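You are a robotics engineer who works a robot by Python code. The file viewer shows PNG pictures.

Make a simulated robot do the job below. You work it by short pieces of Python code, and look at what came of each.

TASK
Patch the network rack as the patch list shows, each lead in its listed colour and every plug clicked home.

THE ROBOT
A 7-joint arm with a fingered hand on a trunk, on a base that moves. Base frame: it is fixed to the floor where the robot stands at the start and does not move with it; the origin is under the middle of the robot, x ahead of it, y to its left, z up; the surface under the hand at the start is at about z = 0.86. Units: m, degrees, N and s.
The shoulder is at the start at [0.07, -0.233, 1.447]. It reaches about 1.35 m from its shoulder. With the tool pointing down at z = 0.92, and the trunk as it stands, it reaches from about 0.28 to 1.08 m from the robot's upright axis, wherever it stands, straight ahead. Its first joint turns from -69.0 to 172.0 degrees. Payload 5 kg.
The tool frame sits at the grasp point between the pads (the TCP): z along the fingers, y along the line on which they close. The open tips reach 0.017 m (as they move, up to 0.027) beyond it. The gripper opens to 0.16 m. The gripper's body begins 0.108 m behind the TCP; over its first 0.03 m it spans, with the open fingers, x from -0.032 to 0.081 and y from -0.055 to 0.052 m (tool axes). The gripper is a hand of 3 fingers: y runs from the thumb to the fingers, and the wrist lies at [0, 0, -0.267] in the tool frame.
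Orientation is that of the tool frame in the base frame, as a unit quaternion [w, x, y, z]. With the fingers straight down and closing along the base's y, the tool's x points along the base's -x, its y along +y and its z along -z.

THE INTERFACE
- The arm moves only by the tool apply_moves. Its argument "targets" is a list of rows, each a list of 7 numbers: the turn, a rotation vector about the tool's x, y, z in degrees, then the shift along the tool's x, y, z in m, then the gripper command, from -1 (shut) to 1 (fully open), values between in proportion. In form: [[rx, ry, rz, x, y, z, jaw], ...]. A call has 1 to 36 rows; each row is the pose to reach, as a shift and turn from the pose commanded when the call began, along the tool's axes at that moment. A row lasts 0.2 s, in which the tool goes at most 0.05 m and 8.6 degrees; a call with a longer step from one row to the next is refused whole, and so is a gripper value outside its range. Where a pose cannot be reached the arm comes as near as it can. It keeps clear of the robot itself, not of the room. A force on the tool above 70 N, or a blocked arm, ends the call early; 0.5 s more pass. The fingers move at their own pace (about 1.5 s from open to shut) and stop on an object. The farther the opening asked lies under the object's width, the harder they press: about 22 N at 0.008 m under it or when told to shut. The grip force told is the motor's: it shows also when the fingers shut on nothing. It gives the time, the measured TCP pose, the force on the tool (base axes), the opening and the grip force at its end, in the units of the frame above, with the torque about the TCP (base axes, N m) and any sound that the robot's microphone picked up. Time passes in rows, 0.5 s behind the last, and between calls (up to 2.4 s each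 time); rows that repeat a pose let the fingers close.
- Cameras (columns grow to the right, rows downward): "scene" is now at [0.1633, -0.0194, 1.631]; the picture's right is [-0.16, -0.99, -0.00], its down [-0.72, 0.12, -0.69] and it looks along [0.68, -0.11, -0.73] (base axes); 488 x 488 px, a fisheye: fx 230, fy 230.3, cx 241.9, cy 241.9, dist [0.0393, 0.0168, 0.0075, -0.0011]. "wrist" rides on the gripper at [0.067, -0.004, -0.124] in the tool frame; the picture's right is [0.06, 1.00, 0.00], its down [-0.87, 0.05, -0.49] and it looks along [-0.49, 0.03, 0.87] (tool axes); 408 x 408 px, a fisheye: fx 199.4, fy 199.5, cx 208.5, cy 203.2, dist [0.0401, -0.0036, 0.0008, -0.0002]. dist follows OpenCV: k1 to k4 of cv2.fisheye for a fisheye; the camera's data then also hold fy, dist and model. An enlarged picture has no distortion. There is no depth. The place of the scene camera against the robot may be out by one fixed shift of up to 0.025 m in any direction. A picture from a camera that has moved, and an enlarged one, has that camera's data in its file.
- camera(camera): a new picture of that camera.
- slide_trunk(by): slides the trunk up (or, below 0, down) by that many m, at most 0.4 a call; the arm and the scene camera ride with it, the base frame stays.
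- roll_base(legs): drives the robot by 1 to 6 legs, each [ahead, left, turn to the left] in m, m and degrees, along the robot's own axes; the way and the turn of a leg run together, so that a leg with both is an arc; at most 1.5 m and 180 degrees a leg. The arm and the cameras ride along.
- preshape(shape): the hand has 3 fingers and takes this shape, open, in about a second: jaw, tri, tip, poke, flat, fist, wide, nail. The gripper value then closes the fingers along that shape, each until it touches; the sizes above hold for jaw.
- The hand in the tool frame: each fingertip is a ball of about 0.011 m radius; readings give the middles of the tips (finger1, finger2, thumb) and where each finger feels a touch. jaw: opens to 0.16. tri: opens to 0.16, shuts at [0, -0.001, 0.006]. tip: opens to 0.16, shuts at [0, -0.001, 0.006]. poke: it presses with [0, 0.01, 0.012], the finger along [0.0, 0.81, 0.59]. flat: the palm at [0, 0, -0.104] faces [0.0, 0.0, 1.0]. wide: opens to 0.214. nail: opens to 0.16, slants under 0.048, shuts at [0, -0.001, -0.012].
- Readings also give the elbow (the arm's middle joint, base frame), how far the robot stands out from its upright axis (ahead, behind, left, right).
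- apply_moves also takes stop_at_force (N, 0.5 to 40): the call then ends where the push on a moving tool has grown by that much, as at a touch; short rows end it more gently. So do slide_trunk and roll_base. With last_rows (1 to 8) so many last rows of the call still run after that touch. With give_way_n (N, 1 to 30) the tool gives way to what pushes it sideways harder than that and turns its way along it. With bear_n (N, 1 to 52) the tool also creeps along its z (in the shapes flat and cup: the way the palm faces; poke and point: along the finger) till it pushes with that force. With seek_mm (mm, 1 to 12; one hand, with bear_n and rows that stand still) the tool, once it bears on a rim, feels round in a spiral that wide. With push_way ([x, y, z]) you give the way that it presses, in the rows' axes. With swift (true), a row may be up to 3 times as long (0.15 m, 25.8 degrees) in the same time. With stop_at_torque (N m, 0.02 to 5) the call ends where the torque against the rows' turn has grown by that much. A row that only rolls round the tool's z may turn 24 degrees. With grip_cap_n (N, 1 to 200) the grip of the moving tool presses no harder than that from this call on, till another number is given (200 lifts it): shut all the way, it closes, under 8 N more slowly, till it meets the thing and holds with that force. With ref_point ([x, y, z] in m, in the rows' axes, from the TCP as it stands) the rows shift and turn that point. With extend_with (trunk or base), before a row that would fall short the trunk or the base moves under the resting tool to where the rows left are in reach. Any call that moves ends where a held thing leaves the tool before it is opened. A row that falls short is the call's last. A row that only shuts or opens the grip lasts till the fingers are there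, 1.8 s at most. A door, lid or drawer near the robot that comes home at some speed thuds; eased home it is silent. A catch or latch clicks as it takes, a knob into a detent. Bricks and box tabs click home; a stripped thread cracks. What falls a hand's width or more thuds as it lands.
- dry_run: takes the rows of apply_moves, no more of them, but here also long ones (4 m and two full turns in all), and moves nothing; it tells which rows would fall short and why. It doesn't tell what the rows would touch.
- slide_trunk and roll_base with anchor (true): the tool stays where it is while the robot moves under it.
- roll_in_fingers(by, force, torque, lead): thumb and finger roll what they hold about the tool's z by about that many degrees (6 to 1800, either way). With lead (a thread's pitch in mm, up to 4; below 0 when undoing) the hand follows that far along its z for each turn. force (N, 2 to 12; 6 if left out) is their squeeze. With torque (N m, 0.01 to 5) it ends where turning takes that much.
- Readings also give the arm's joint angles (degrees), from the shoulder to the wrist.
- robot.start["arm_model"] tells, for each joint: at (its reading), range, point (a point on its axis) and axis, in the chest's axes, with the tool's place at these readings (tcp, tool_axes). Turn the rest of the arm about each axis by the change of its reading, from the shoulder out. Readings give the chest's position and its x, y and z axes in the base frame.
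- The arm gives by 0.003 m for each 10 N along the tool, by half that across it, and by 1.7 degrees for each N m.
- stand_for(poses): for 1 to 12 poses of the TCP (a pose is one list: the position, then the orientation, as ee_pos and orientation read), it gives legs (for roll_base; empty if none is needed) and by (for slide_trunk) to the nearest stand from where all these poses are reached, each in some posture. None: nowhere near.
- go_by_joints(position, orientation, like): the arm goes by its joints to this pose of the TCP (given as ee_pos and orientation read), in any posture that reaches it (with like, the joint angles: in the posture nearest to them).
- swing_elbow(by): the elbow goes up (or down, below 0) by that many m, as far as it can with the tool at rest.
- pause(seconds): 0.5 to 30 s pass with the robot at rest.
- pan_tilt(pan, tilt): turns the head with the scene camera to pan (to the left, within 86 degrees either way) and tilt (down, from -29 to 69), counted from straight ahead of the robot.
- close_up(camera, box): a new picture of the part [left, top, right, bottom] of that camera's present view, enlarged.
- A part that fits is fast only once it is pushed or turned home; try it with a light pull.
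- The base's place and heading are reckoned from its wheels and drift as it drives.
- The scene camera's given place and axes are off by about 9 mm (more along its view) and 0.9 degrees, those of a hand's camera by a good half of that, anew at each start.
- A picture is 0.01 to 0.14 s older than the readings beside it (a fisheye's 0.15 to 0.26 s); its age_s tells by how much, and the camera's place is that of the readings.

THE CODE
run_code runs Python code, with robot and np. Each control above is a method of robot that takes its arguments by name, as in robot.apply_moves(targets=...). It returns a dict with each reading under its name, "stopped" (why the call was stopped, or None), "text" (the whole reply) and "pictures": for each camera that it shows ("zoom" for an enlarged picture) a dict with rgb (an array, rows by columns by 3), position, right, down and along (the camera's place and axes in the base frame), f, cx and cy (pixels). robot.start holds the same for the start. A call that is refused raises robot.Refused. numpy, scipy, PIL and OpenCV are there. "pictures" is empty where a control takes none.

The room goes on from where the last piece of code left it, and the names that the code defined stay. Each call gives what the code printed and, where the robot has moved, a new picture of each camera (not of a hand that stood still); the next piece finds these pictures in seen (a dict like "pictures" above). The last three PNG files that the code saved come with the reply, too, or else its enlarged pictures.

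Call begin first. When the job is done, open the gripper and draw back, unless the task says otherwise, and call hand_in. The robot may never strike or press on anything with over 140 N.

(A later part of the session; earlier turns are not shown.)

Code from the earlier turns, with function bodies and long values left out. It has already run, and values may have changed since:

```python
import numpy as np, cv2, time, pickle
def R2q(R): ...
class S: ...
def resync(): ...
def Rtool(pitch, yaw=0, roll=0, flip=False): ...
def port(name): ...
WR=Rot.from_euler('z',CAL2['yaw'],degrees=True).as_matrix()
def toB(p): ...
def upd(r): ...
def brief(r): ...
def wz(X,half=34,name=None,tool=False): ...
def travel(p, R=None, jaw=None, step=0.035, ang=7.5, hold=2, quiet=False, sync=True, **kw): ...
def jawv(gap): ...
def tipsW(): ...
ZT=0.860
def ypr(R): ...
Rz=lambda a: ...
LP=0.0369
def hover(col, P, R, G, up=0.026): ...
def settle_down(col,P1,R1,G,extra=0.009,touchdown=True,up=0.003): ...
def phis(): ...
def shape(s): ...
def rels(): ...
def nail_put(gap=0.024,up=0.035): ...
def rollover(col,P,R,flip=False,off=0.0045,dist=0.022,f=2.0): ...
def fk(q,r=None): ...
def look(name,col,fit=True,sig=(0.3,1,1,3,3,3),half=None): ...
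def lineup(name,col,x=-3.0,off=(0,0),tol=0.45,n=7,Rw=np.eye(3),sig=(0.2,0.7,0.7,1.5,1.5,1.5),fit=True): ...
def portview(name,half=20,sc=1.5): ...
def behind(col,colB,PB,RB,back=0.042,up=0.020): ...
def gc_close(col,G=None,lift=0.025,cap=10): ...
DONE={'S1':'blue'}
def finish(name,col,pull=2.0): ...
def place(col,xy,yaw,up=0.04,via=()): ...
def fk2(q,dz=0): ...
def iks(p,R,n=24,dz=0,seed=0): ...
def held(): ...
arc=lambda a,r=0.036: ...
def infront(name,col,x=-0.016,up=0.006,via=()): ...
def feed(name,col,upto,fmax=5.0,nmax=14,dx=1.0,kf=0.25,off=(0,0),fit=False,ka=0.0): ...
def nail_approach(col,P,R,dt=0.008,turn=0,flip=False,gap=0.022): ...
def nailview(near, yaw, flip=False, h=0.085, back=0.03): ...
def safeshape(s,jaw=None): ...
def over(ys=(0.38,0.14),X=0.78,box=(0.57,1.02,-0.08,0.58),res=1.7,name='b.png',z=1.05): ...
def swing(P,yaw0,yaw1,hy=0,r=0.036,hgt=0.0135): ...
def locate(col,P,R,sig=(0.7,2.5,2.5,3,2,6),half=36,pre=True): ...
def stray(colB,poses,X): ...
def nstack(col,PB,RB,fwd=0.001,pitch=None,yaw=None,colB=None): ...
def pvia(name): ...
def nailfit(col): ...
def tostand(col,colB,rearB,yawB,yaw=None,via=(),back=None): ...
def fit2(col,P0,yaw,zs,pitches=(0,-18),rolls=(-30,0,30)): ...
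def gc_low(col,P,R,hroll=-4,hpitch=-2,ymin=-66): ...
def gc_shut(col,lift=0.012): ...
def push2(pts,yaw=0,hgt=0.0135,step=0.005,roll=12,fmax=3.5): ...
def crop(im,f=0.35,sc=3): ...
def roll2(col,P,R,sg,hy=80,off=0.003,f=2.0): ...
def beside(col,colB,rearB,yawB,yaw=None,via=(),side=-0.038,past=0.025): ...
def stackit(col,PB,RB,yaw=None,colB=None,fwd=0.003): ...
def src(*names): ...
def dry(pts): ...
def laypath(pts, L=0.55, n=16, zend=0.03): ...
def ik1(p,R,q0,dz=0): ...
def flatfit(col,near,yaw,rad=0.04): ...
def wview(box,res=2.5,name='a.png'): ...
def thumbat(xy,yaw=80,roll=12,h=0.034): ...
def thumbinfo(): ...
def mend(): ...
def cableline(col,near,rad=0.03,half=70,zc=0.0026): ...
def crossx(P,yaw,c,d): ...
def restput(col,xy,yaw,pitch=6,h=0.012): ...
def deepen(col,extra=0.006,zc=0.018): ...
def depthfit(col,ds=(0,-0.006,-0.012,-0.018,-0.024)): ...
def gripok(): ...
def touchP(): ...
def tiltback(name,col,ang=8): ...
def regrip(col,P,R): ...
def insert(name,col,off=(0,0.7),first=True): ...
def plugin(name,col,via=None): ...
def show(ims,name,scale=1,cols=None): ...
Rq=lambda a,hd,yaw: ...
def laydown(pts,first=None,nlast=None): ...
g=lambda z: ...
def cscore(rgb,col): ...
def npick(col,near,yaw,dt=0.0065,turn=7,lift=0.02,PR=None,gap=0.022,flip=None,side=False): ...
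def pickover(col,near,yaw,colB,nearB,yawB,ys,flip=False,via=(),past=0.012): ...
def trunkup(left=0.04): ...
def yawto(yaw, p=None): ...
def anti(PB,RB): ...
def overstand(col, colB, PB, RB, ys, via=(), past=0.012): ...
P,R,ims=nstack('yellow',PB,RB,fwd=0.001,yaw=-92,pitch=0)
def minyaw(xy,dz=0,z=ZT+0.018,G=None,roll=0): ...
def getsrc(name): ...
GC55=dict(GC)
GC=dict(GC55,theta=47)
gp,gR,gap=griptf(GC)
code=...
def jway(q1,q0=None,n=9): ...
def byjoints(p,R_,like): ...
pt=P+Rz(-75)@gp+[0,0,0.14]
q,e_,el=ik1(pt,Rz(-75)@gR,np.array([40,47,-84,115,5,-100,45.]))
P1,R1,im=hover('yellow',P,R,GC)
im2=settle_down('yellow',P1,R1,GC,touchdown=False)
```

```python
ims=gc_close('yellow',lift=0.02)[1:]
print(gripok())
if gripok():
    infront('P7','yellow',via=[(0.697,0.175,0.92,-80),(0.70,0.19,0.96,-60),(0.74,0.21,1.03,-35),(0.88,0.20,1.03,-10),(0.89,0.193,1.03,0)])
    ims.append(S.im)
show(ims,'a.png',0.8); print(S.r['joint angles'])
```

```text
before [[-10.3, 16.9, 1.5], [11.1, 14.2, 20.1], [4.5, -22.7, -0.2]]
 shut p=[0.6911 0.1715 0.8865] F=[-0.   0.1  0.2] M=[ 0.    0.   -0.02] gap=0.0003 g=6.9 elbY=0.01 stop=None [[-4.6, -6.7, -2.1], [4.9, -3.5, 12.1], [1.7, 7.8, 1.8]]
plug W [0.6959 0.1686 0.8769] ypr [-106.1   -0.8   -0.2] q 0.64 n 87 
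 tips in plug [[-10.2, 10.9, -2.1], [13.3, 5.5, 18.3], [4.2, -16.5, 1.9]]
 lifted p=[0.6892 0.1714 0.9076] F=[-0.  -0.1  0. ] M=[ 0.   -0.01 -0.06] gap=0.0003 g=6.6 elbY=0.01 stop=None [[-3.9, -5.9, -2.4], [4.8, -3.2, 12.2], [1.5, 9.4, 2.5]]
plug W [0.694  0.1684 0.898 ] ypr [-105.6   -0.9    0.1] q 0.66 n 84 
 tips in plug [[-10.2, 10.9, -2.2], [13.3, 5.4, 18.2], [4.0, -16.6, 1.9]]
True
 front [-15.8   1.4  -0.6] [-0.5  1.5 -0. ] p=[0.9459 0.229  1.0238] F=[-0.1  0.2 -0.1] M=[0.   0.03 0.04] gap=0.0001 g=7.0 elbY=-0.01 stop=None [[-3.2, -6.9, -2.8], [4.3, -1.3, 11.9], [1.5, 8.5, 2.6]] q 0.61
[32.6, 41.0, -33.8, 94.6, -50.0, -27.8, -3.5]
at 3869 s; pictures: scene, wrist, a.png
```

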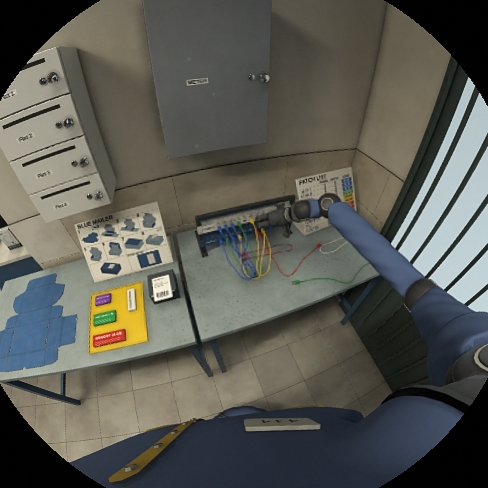

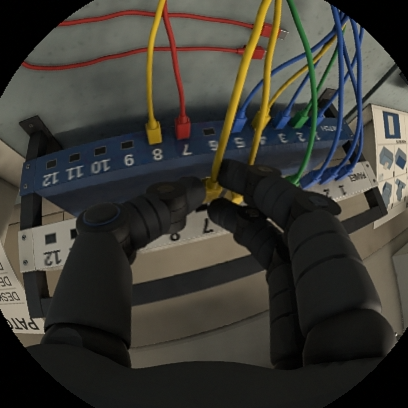

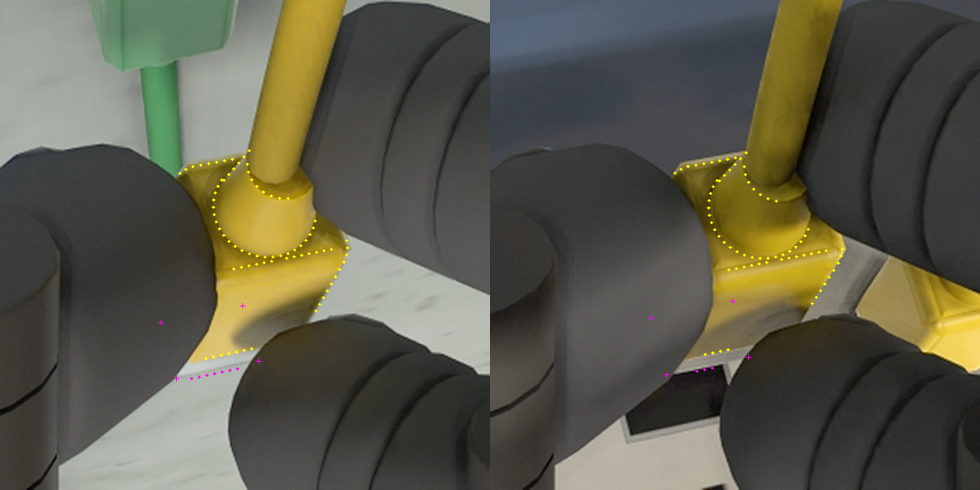

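```python
res,ims=insert('P7','yellow'); print(res)
if res=='done': travel([0.87,port('P7')[1]-0.04,max(1.05,port('P7')[2]+0.09)],Rtool(10),jaw=jawv(0.06),quiet=True)
show(ims,'a.png',0.7,4); print(DONE)
```

```text
line [-15.8   1.3  -0.6] [-0.7  1.5 -0. ] F [-0.1  0.2 -0.1] reg 17 q 0.60
  line [-5.5 -0.6  0.3] [ 0.1 -0.2  0.4] F [-0.2 -0.  -0.1] reg 16 q 0.61
  line [-5.3  0.1  0.7]
  line [-5.4  0.3  0.7] [-0.   0.1 -0.2] F [-0.4  0.2 -0.3] reg 15 q 0.61
  line [-3.3 -0.7  1.2] [-0.8  0.1 -0.7] F [-0.1 -0.2 -0.8] reg 16 q 0.58
  feed mm/N -2.8/0.3 -1.5/0.6 -0.4/0.3 -0.0/0.2 1.2/0.3 1.4/0.1 2.8/0.3 3.4/0.9 3.7/1.9 4.5/2.7 5.2/3.7 -> deep nose [ 5.2  0.7 -0.2] [-1.   1.5 -0.9] F [-3.7 -0.3 -0.3] []
  feed mm/N 6.6/3.0 8.0/3.8 8.6/6.1 9.4/8.5 10.3/9.7 10.4/11.1 10.8/13.0 10.9/19.8 -> force nose [10.9  0.4  0.2] [-0.5  0.1 -0.7] F [-19.8   0.9   1.3] []
 eased [-11.2  -0.4   1.2] [[-6.3, 3.6, 0.0], [20.6, 5.2, 8.6], [3.2, -7.2, 1.8]]
 tilted [12.1  0.9 -0.1] [ 0.3 -1.2 -0.5] [-8.7  1.3 -1.4] [[-6.9, 3.3, -0.2], [16.6, 7.1, 6.9], [2.9, -8.3, 2.9]] [[-9.8, 10.0, -1.1], [11.7, 3.7, 17.6], [1.6, -16.6, 3.6]] []
 tilted [12.   0.4  0.6] [-1.4 -2.5  1.5] [-6.9 -0.8 -1.8] [[-7.2, 3.7, -1.4], [16.7, 7.2, 6.5], [2.7, -7.3, 2.5]] [[-9.6, 10.0, -1.9], [11.5, 4.8, 17.6], [2.3, -16.2, 3.9]] []
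  feed mm/N 12.0/7.0 12.7/10.3 12.9/13.1 13.0/18.5 -> force nose [13.   0.4  0.4] [-0.7 -1.9  2.6] F [-18.5   1.5  -2. ] []
force
{'S1': 'blue', 'S2': 'green', 'S3': 'blue', 'S4': 'yellow', 'S5': 'blue', 'P1': 'blue', 'P2': 'blue', 'P3': 'blue', 'P4': 'green', 'S7': 'red', 'S8': 'yellow', 'P6': 'yellow'}
at 3891 s; pictures: scene, wrist, a.png
```

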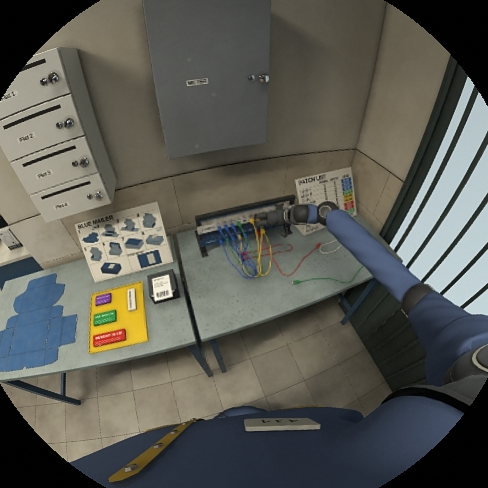

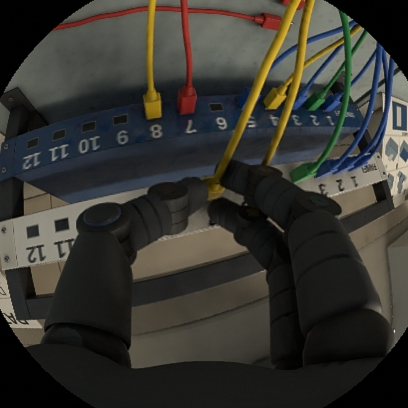

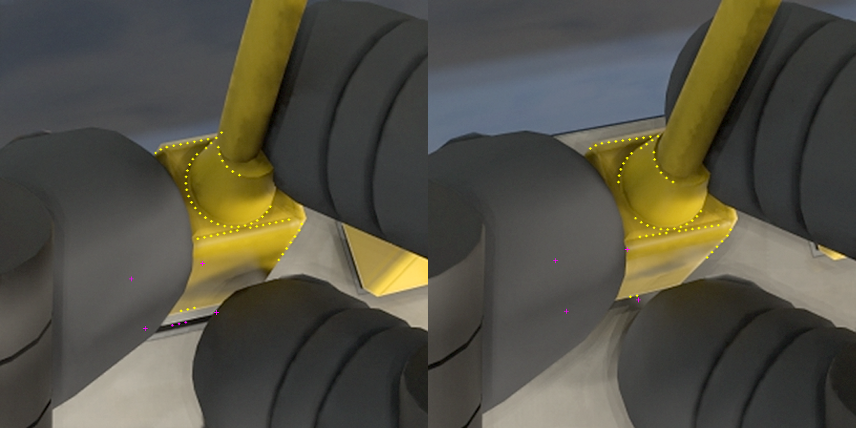

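```python
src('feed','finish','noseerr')
print(touchP(),np.round((tipsW()-port('P7'))*1000,1).tolist(),S.r['text'][-600:]); print(LP)
```

```text
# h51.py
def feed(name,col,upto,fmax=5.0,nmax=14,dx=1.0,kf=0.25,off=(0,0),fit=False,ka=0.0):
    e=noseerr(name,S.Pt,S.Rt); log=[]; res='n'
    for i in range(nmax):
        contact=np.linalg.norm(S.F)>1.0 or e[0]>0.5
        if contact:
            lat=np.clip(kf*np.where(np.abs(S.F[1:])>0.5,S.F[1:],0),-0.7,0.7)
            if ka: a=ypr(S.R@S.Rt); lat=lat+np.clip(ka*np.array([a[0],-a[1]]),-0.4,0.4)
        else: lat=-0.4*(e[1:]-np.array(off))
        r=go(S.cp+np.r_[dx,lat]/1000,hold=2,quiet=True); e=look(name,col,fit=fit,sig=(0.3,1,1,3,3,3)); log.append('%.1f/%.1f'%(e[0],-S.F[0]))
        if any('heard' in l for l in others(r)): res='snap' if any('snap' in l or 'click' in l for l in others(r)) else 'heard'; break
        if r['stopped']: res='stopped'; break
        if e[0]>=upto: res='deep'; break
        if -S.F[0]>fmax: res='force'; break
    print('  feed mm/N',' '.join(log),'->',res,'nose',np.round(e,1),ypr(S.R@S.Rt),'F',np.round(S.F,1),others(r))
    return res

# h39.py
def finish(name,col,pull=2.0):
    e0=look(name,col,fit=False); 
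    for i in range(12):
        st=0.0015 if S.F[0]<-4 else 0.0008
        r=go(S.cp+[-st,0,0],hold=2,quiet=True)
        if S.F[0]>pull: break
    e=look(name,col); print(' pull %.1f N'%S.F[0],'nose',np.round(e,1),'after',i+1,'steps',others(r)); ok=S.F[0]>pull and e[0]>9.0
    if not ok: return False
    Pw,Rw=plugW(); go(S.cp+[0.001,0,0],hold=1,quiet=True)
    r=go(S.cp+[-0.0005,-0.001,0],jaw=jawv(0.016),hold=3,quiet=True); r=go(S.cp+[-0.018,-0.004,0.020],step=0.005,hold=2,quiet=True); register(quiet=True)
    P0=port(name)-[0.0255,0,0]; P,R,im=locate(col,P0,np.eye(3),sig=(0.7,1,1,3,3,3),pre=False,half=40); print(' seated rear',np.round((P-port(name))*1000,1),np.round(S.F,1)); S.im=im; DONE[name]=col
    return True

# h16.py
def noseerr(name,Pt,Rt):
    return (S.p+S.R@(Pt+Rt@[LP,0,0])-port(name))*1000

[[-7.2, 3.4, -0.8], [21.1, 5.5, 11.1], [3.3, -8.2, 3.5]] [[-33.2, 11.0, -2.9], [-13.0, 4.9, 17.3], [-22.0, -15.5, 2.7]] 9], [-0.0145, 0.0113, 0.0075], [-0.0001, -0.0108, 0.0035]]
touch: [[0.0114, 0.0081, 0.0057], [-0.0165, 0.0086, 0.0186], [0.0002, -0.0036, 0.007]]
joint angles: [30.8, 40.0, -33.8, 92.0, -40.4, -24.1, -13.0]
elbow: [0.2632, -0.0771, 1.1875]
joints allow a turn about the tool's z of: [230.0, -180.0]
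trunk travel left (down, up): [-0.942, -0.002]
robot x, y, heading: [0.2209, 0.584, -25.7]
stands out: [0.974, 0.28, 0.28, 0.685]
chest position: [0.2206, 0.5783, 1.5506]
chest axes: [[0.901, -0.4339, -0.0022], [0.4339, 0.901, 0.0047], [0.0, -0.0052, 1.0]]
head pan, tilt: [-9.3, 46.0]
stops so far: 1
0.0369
at 3891 s; pictures: none, as the robot has not moved
```

```python
tiltback('P7','yellow',7)
print(np.round((tipsW()-port('P7'))*1000,1).tolist())
res=feed('P7','yellow',upto=15.5,fmax=17,off=(0,0.7),fit=True,ka=0.15,nmax=8,dx=1.2)
print(touchP(),np.round((tipsW()-port('P7'))*1000,1).tolist())
show([S.im],'a.png')
```

```text
eased [-12.6  -0.1  -2. ] [[-7.1, 3.3, -0.7], [20.0, 6.1, 9.9], [3.4, -7.2, 2.5]]
 tilted [13.6  1.2  0.1] [ 0.2 -0.8  1. ] [-9.7  0.6 -1.4] [[-4.5, 3.4, -1.7], [12.5, -6.7, 8.2], [2.2, -9.1, 3.5]] [[-8.9, 9.3, -2.3], [9.3, -5.1, 19.0], [1.8, -17.2, 4.2]] []
 tilted [14.1  2.   0.3] [ 1.3 -0.9  0.6] [-8.3 -0.5 -1.6] [[-4.0, 4.6, -2.0], None, [2.2, -8.7, 3.7]] [[-9.0, 9.5, -3.0], [7.0, -7.8, 20.1], [0.7, -17.3, 3.9]] []
[[-32.0, 10.5, -3.4], [-15.9, -6.7, 19.8], [-21.7, -16.1, 3.4]]
  feed mm/N 14.3/9.7 14.7/12.1 15.9/12.3 -> snap nose [15.9  1.4  0.4] [ 0.5 -2.1 -1. ] F [-12.3  -0.3  -0.7] ['heard: snap']
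[[-4.4, 4.8, -2.4], [10.3, -9.5, 9.1], [2.1, -8.1, 3.9]] [[-30.2, 10.3, -4.0], [-14.1, -6.8, 19.2], [-19.9, -16.3, 2.8]]
at 3896 s; pictures: scene, wrist, a.png
```

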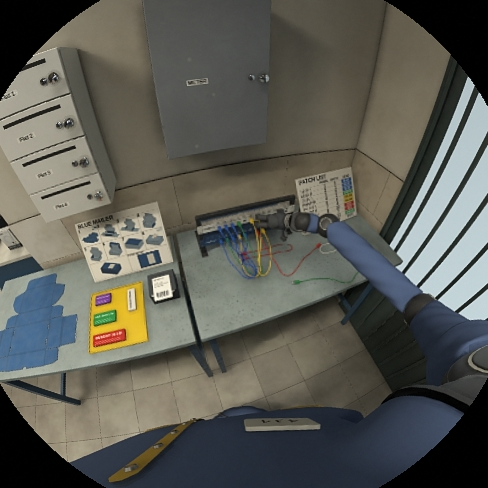

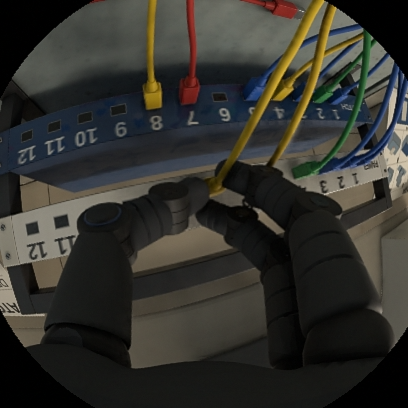

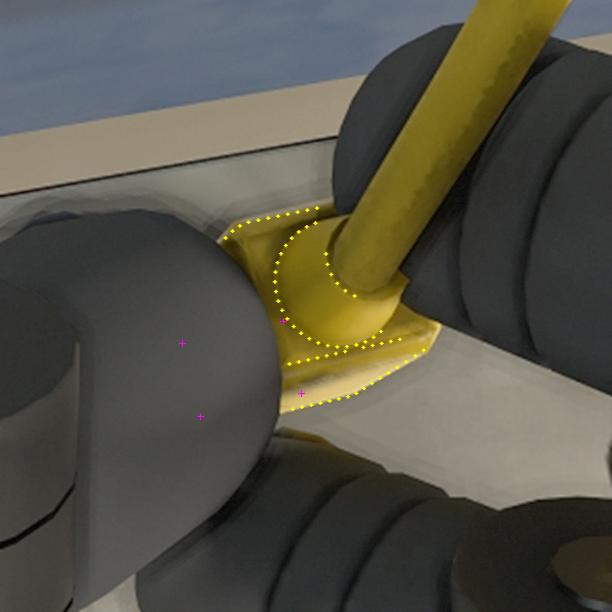

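```python
ok=finish('P7','yellow'); print(ok,DONE)
if ok: travel([0.87,port('P7')[1]-0.04,max(1.05,port('P7')[2]+0.09)],Rtool(10),jaw=jawv(0.06),quiet=True)
GC=dict(GC55); S.ymin=-180
show([S.im],'a.png'); print(S.r['joint angles'])
```

```text
pull 4.2 N nose [15.2  1.4  0.5] after 6 steps []
plug [0.9748 0.2329 1.0143] ypr [ 0.4 -0.3 -2.8] q 0.61
 seated rear [-25.2  -0.1   0.3] [-0.1  0.2  0.1]
True {'S1': 'blue', 'S2': 'green', 'S3': 'blue', 'S4': 'yellow', 'S5': 'blue', 'P1': 'blue', 'P2': 'blue', 'P3': 'blue', 'P4': 'green', 'S7': 'red', 'S8': 'yellow', 'P6': 'yellow', 'P7': 'yellow'}
[75.5, 43.9, -78.0, 93.3, -84.1, -16.7, 36.3]
at 3906 s; pictures: scene, wrist, a.png
```

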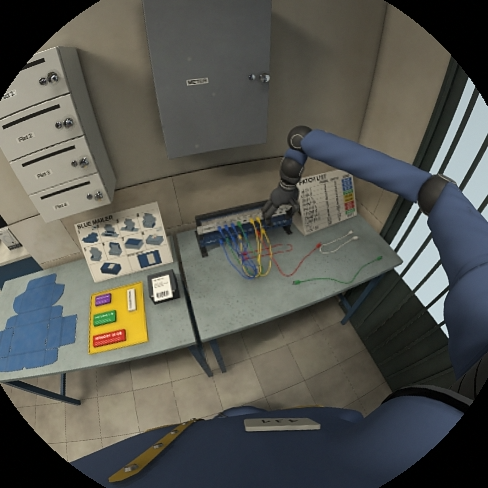

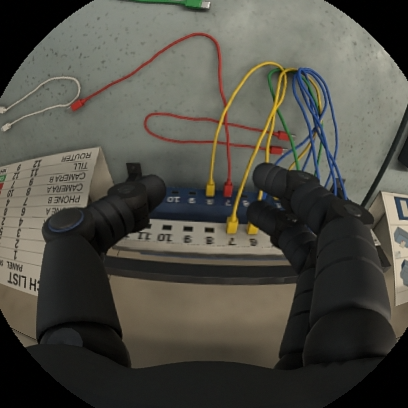

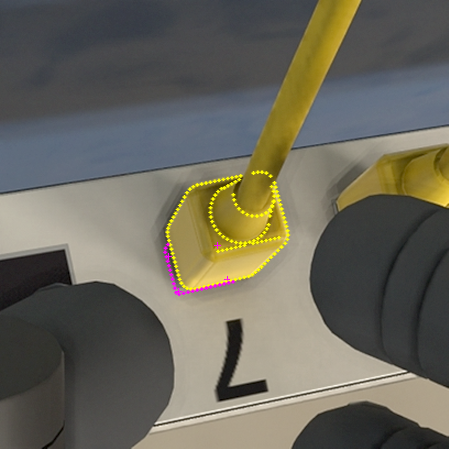

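```python
trunkup()
ims=npick('green',(0.69,0.158),84,flip=False)
P,R,im=place('green',(0.665,0.525),85,up=0.022,via=[(0.66,0.30,ZT+0.028,90)])
r=over(ys=(0.36,0.12,-0.12),X=0.76,box=(0.57,1.02,-0.42,0.60),res=1.25,z=1.12)
```

```text
plug [0.6901 0.1466 0.8664] ypr [81.2  3.5 -1.1] q [0.62 0.62]
plug [0.6894 0.1461 0.8669] ypr [81.9 -3.2  1. ] q 0.61
 down True F [0.2 0.5 4.6] [ 9.4  9.8 10.7]
 lifted p=[0.6923 0.1514 0.8749] F=[-0.2 -0.2 -0.2] M=[-0.02 -0.01  0.  ] gap=0.0074 g=9.7 elbY=-0.09 stop=None [[-1.7, -7.7, 4.6], [1.0, -8.4, -1.3], [-0.5, 9.3, 1.9]]
plug W [0.691  0.1448 0.8848] ypr [80.5 -3.1 -6.4] q 0.60 n 125 
 tips in plug [[-10.2, 10.2, 3.5], [19.7, 15.9, 2.1], [9.3, -16.1, 2.0]]
plug [0.6665 0.5274 0.8664] ypr [82.9 -3.4  0.8] q 0.62
at 3953 s; pictures: scene, wrist, b.png
```

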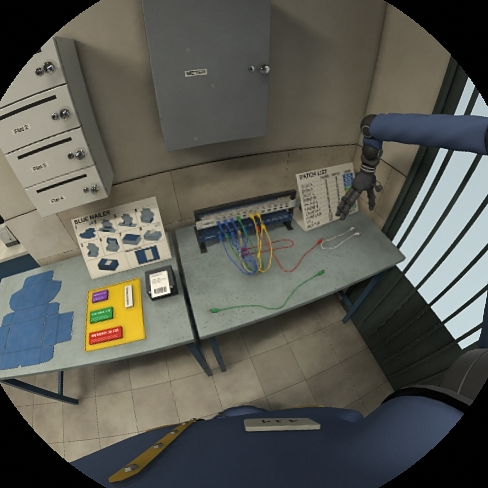

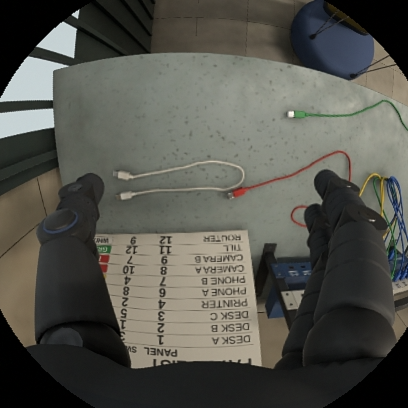

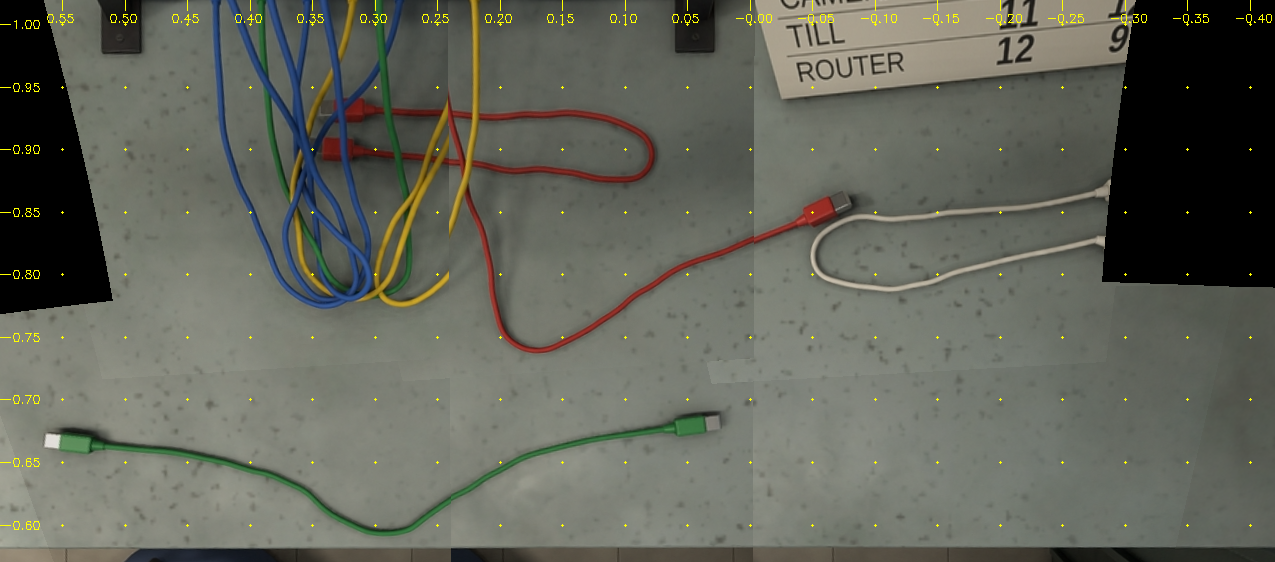

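```python
push2([(0.843,0.03),(0.80,0.02),(0.745,0.0),(0.715,-0.005)],yaw=80,hgt=0.0128)
r=over(ys=(0.05,-0.2),X=0.76,box=(0.57,1.02,-0.42,0.30),res=1.6,z=1.12)
```

```text
push [ 0.2 -0.6  0. ] [ 0.7145 -0.0057  0.8745] [0.1 0.4 0.4] None
at 3977 s; pictures: scene, wrist, b.png
```

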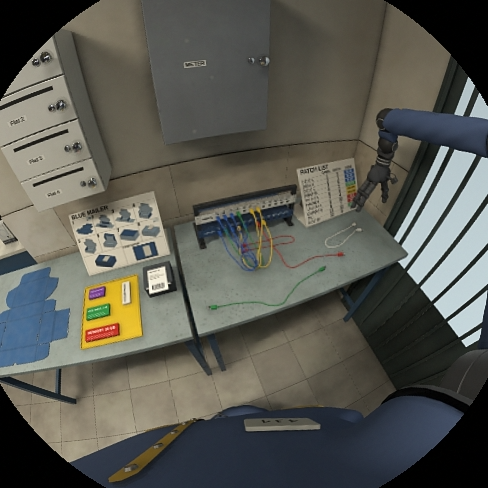

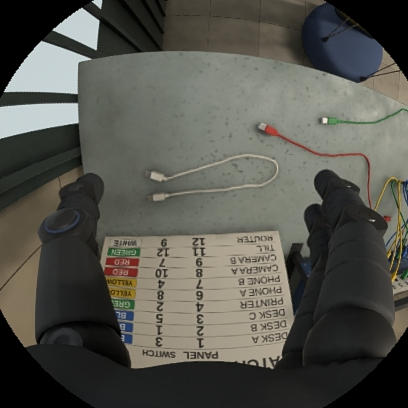

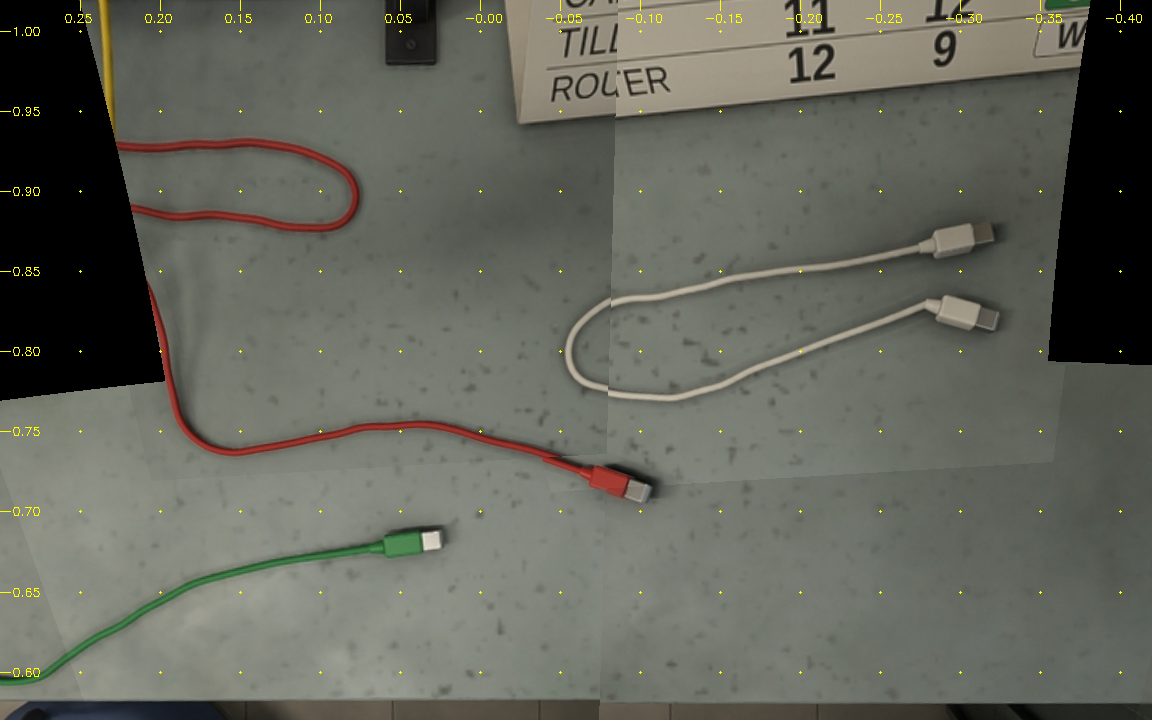

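```python
push2([(0.829,-0.215),(0.80,-0.228),(0.762,-0.238)],yaw=80,hgt=0.0128)
r=over(ys=(-0.1,-0.28),X=0.76,box=(0.62,0.98,-0.42,0.05),res=2.2,z=1.08)
```

```text
push [-0.2  0.1  0. ] [ 0.7633 -0.2378  0.8721] [0.5 0.1 1.3] None
at 3997 s; pictures: scene, wrist, b.png
```

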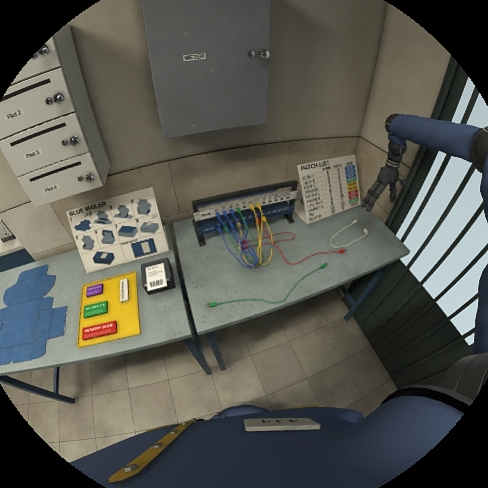

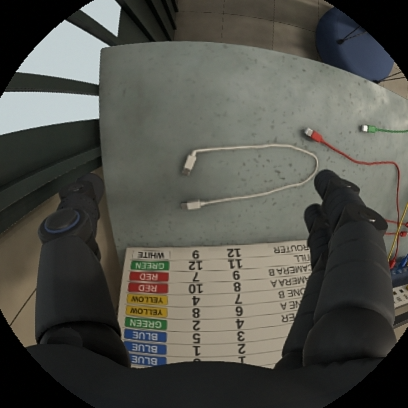

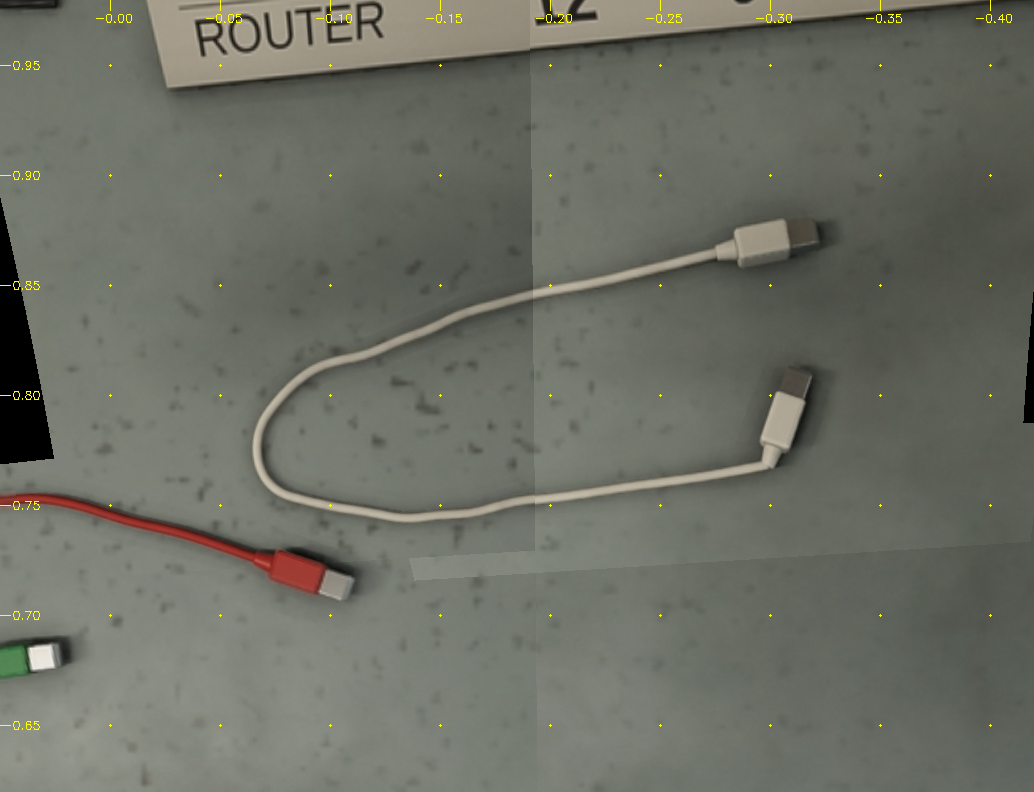

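```python
swing(np.array([0.776,-0.303,ZT]),-22,-88,hy=80)
nailview((0.775,-0.32),-85)
PF,RF,im1=flatfit('white',(0.772,-0.32),-85,rad=0.03)
print(S.r['trunk travel left (down, up)'],S.r['joint angles'])
z=wz([0.81,-0.29,ZT],80)
show([im1,z],'a.png',1.3)
```

```text
plug [ 0.7618 -0.3071  0.8651] ypr [-93.    1.1   0. ] q [0.73 0.71]
[-0.889, 0.051] [81.3, 41.8, -119.6, 20.9, -69.1, 29.5, 61.3]
at 4024 s; pictures: scene, wrist, a.png
```

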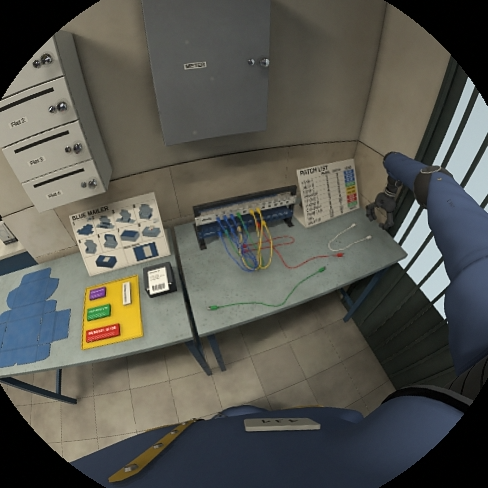

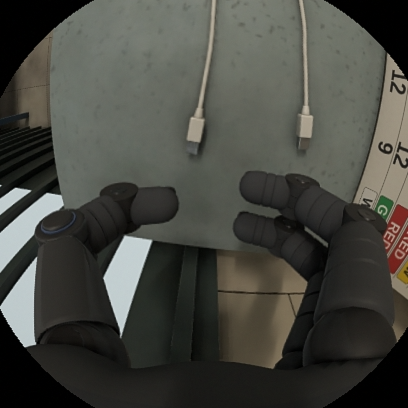

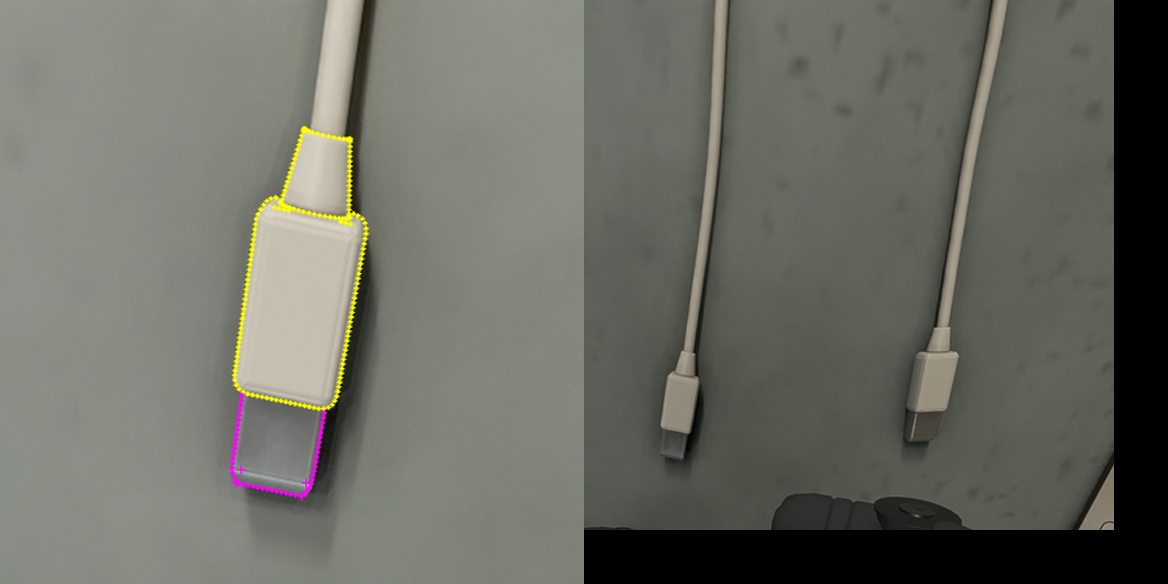

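```python
travel(S.p+[0,0.04,0.03],quiet=True)
upd(robot.slide_trunk(by=-0.12,anchor=True)); resync()
nailview((0.868,-0.297),-80)
P,R,im1=flatfit('white',(0.868,-0.297),-80,rad=0.03)
print(S.r['trunk travel left (down, up)'],S.r['joint angles'],S.elbow)
show([im1,wz(P+R@[0.015,0,0],30)],'a.png',1.3)
```

```text
p=[ 0.8517 -0.319   0.9762] F=[ 0.   0.2 -0.2] M=[0.   0.   0.02] gap=0.0366 g=0.1 elbY=-0.00 stop=None ['out of reach, approached as far as the arm can: row 3 (row 3: joint 3 at its end (1 is at the shoulder); short by 0.02 m and 1.0 degrees)']
Traceback (most recent call last):
  File "code312", line 3, in <module>
    nailview((0.868,-0.297),-80)
    ~~~~~~~~^^^^^^^^^^^^^^^^^^^^
Halt: fell short
at 4030 s; pictures: scene, wrist
```

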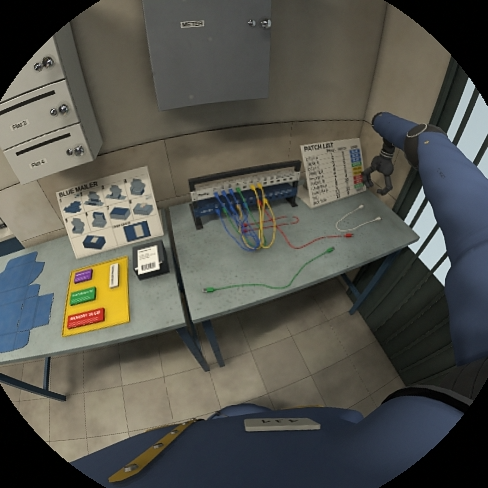

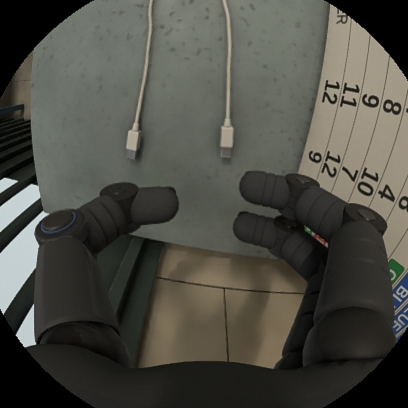

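```python
resync()
P,R,im1=flatfit('white',(0.868,-0.297),-80,rad=0.03)
print(S.r['trunk travel left (down, up)'],S.r['joint angles'],S.elbow)
q0=np.array(S.r['joint angles'])
for dz in (0,-0.1,-0.2):
    q,e_,el=ik1(np.array([0.869,-0.293,ZT+0.002]),Rtool(0,yaw=-73),q0,dz); print(dz,np.round(q),round(e_,1),np.round(el,2))
show([im1,wz(P+R@[0.015,0,0],24)],'a.png',1.3)
```

```text
plug [ 0.8649 -0.2828  0.8654] ypr [-78.5   1.   -0.3] q [0.72 0.64]
[-0.761, 0.179] [94.6, 35.0, -142.0, 20.7, -72.1, 46.7, 62.6] [ 0.5229 -0.0031  1.3772]
0 [  85.   31. -146.   17.  -59.   52.   67.] 0.0 [0.54 0.02 1.29]
-0.1 [  94.   33. -143.   22.  -69.   48.   59.] 0.0 [0.53 0.   1.27]
-0.2 [  99.   32. -146.   19.  -78.   50.   52.] 1.2 [0.54 0.01 1.21]
at 4030 s; pictures: a.png
```

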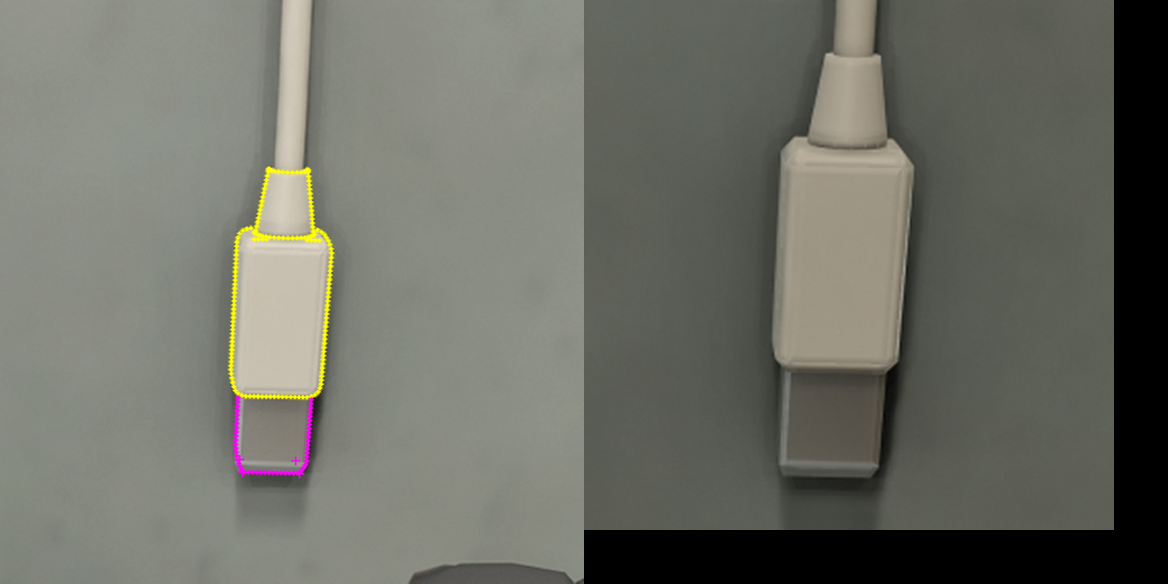

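```python
travel([0.80,-0.2,ZT+0.15],Rtool(0,yaw=-60),quiet=True)
trunkup(0.08)
push2([(0.779,-0.094),(0.785,-0.07),(0.80,-0.03),(0.812,0.012)],yaw=80,hgt=0.0128)
r=over(ys=(0.0,-0.2),X=0.77,box=(0.62,0.98,-0.36,0.15),res=2.2,z=1.08)
```

```text
push [-0.9 -1.1  0.1] [0.8139 0.0122 0.8733] [ 0.2 -1.   2.1] None
at 4060 s; pictures: scene, wrist, b.png
```

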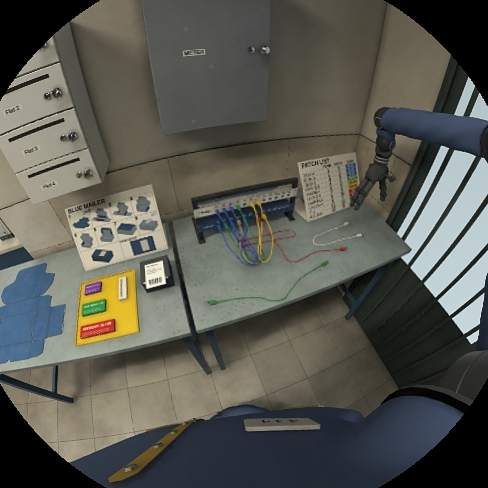

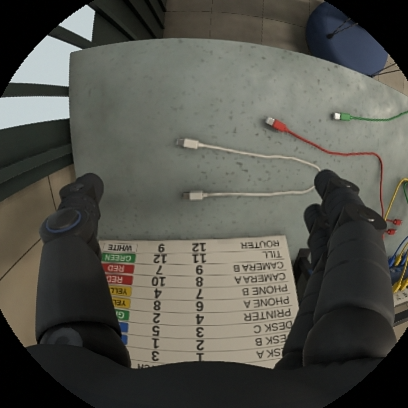

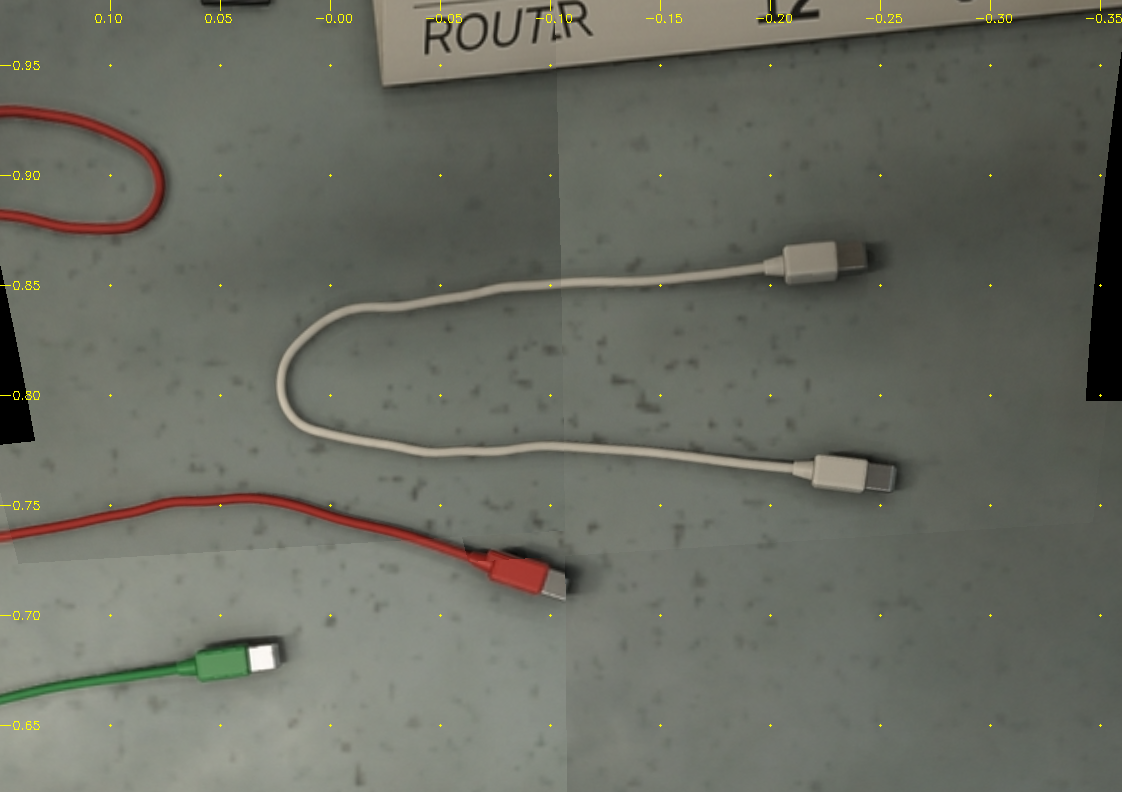

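```python
PB,RB,ims=pickover('white',(0.861,-0.218),-86,'white',(0.765,-0.231),-96,-102,flip=False,past=0.008)
show(ims,'a.png',0.9); print(S.r['joint angles'])
```

```text
plug [ 0.7651 -0.2185  0.8661] ypr [-96.6   0.7   2.1] q [0.73 0.71]
plug [ 0.8572 -0.2069  0.8665] ypr [-84.3   0.1   0.1] q [0.74 0.7 ]
plug [ 0.8588 -0.2066  0.867 ] ypr [-84.3   1.8  -0.8] q 0.69
 down True F [ 0.2 -0.5  2.8] [10.  10.4 11.7]
 lifted p=[ 0.861  -0.2128  0.8753] F=[-0.2 -0.2 -0. ] M=[ 0.   -0.01  0.01] gap=0.0082 g=9.7 elbY=-0.04 stop=None [[-0.2, -9.0, 3.7], [1.7, -7.3, -0.7], [-2.2, 9.8, 0.3]]
plug W [ 0.8605 -0.2066  0.8849] ypr [-83.5   1.1  -1.2] q 0.60 n 120 
 tips in plug [[-9.8, 11.2, 2.7], [19.9, 14.8, 3.2], [7.9, -16.2, 3.8]]
 in hand [-100.5    0.     0.4] q [0.5  0.48] [[-10.2, 11.2, 2.1], [20.1, 15.0, 3.1], [7.3, -15.7, 3.8]]
plug [ 0.7658 -0.2194  0.8668] ypr [-93.2   0.6   2.3] q 0.46
 stand [ 0.7651 -0.2184  0.8665] [ 0.7658 -0.2196  0.8662] [-96.6   0.7   2.1] [-93.2   0.6   2.3]
[89.4, 56.9, -113.3, 64.3, -67.1, 8.0, 95.1]
at 4093 s; pictures: scene, wrist, a.png
```

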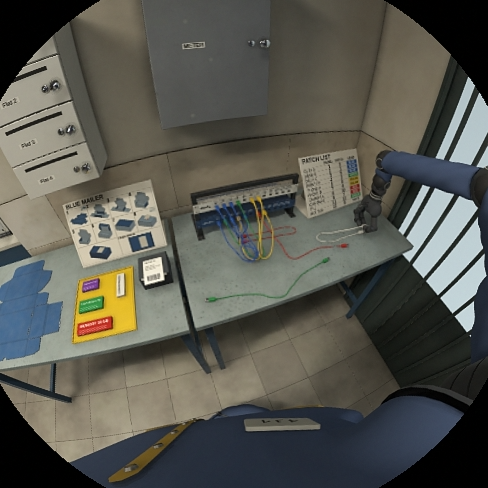

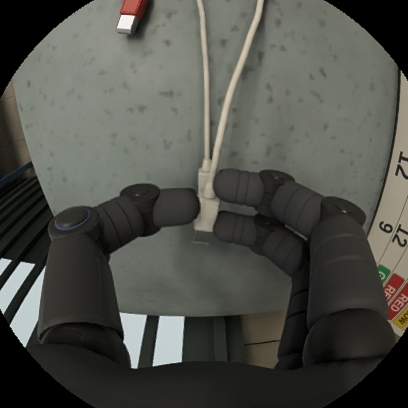

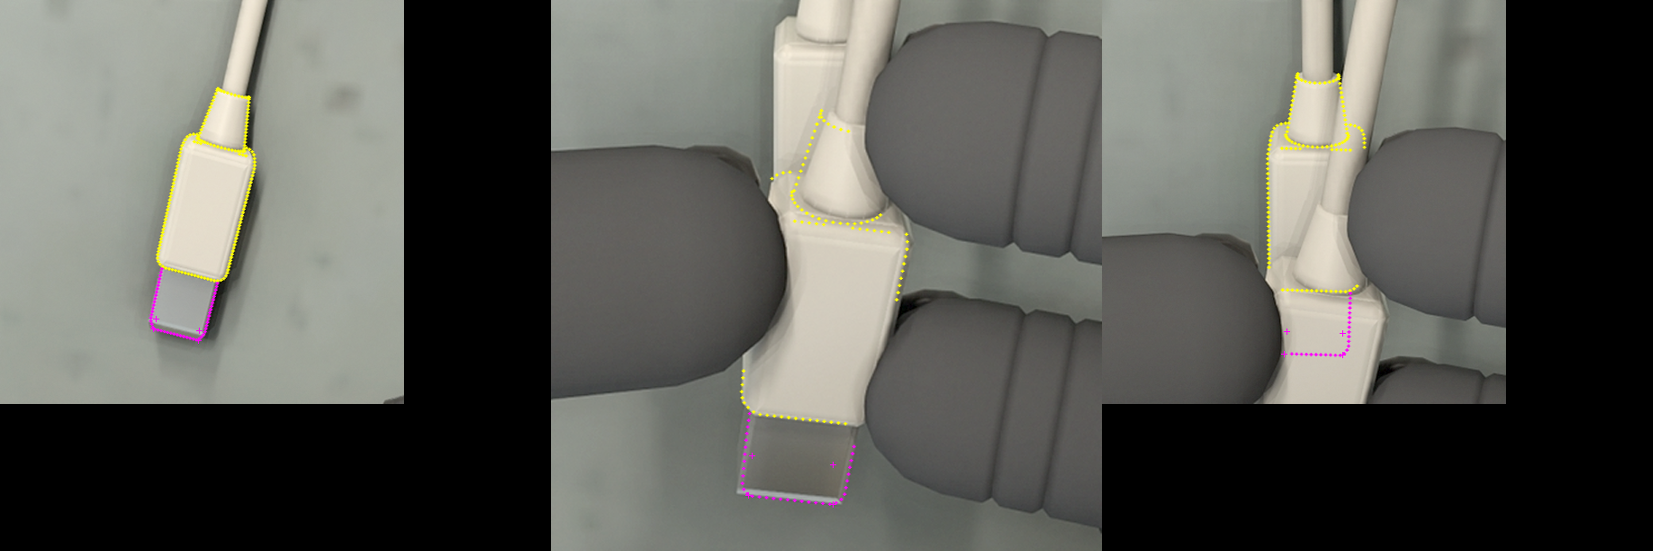

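```python
P,R,ims=nstack('white',PB,RB,fwd=0.001,yaw=-101,pitch=0)
print(P,ypr(R),S.q)
show(ims+[wz(P+R@[0.01,0,0],45)],'a.png',1.1)
```

```text
down True F [ 0.1 -0.2  2.4] plug [-0.4 -1.4  3.7]
plug [ 0.7687 -0.222   0.8786] ypr [-104.6    0.4   -1.1] q 0.58
plug [ 0.7688 -0.2219  0.8788] ypr [-104.7    1.2   -1.1] q 0.58
 on top [ 1.7 -1.1  0.8]
[ 0.7688 -0.2223  0.878 ] [-104.7    1.2   -1.1] 0.5814776767533689
at 4104 s; pictures: scene, wrist, a.png
```

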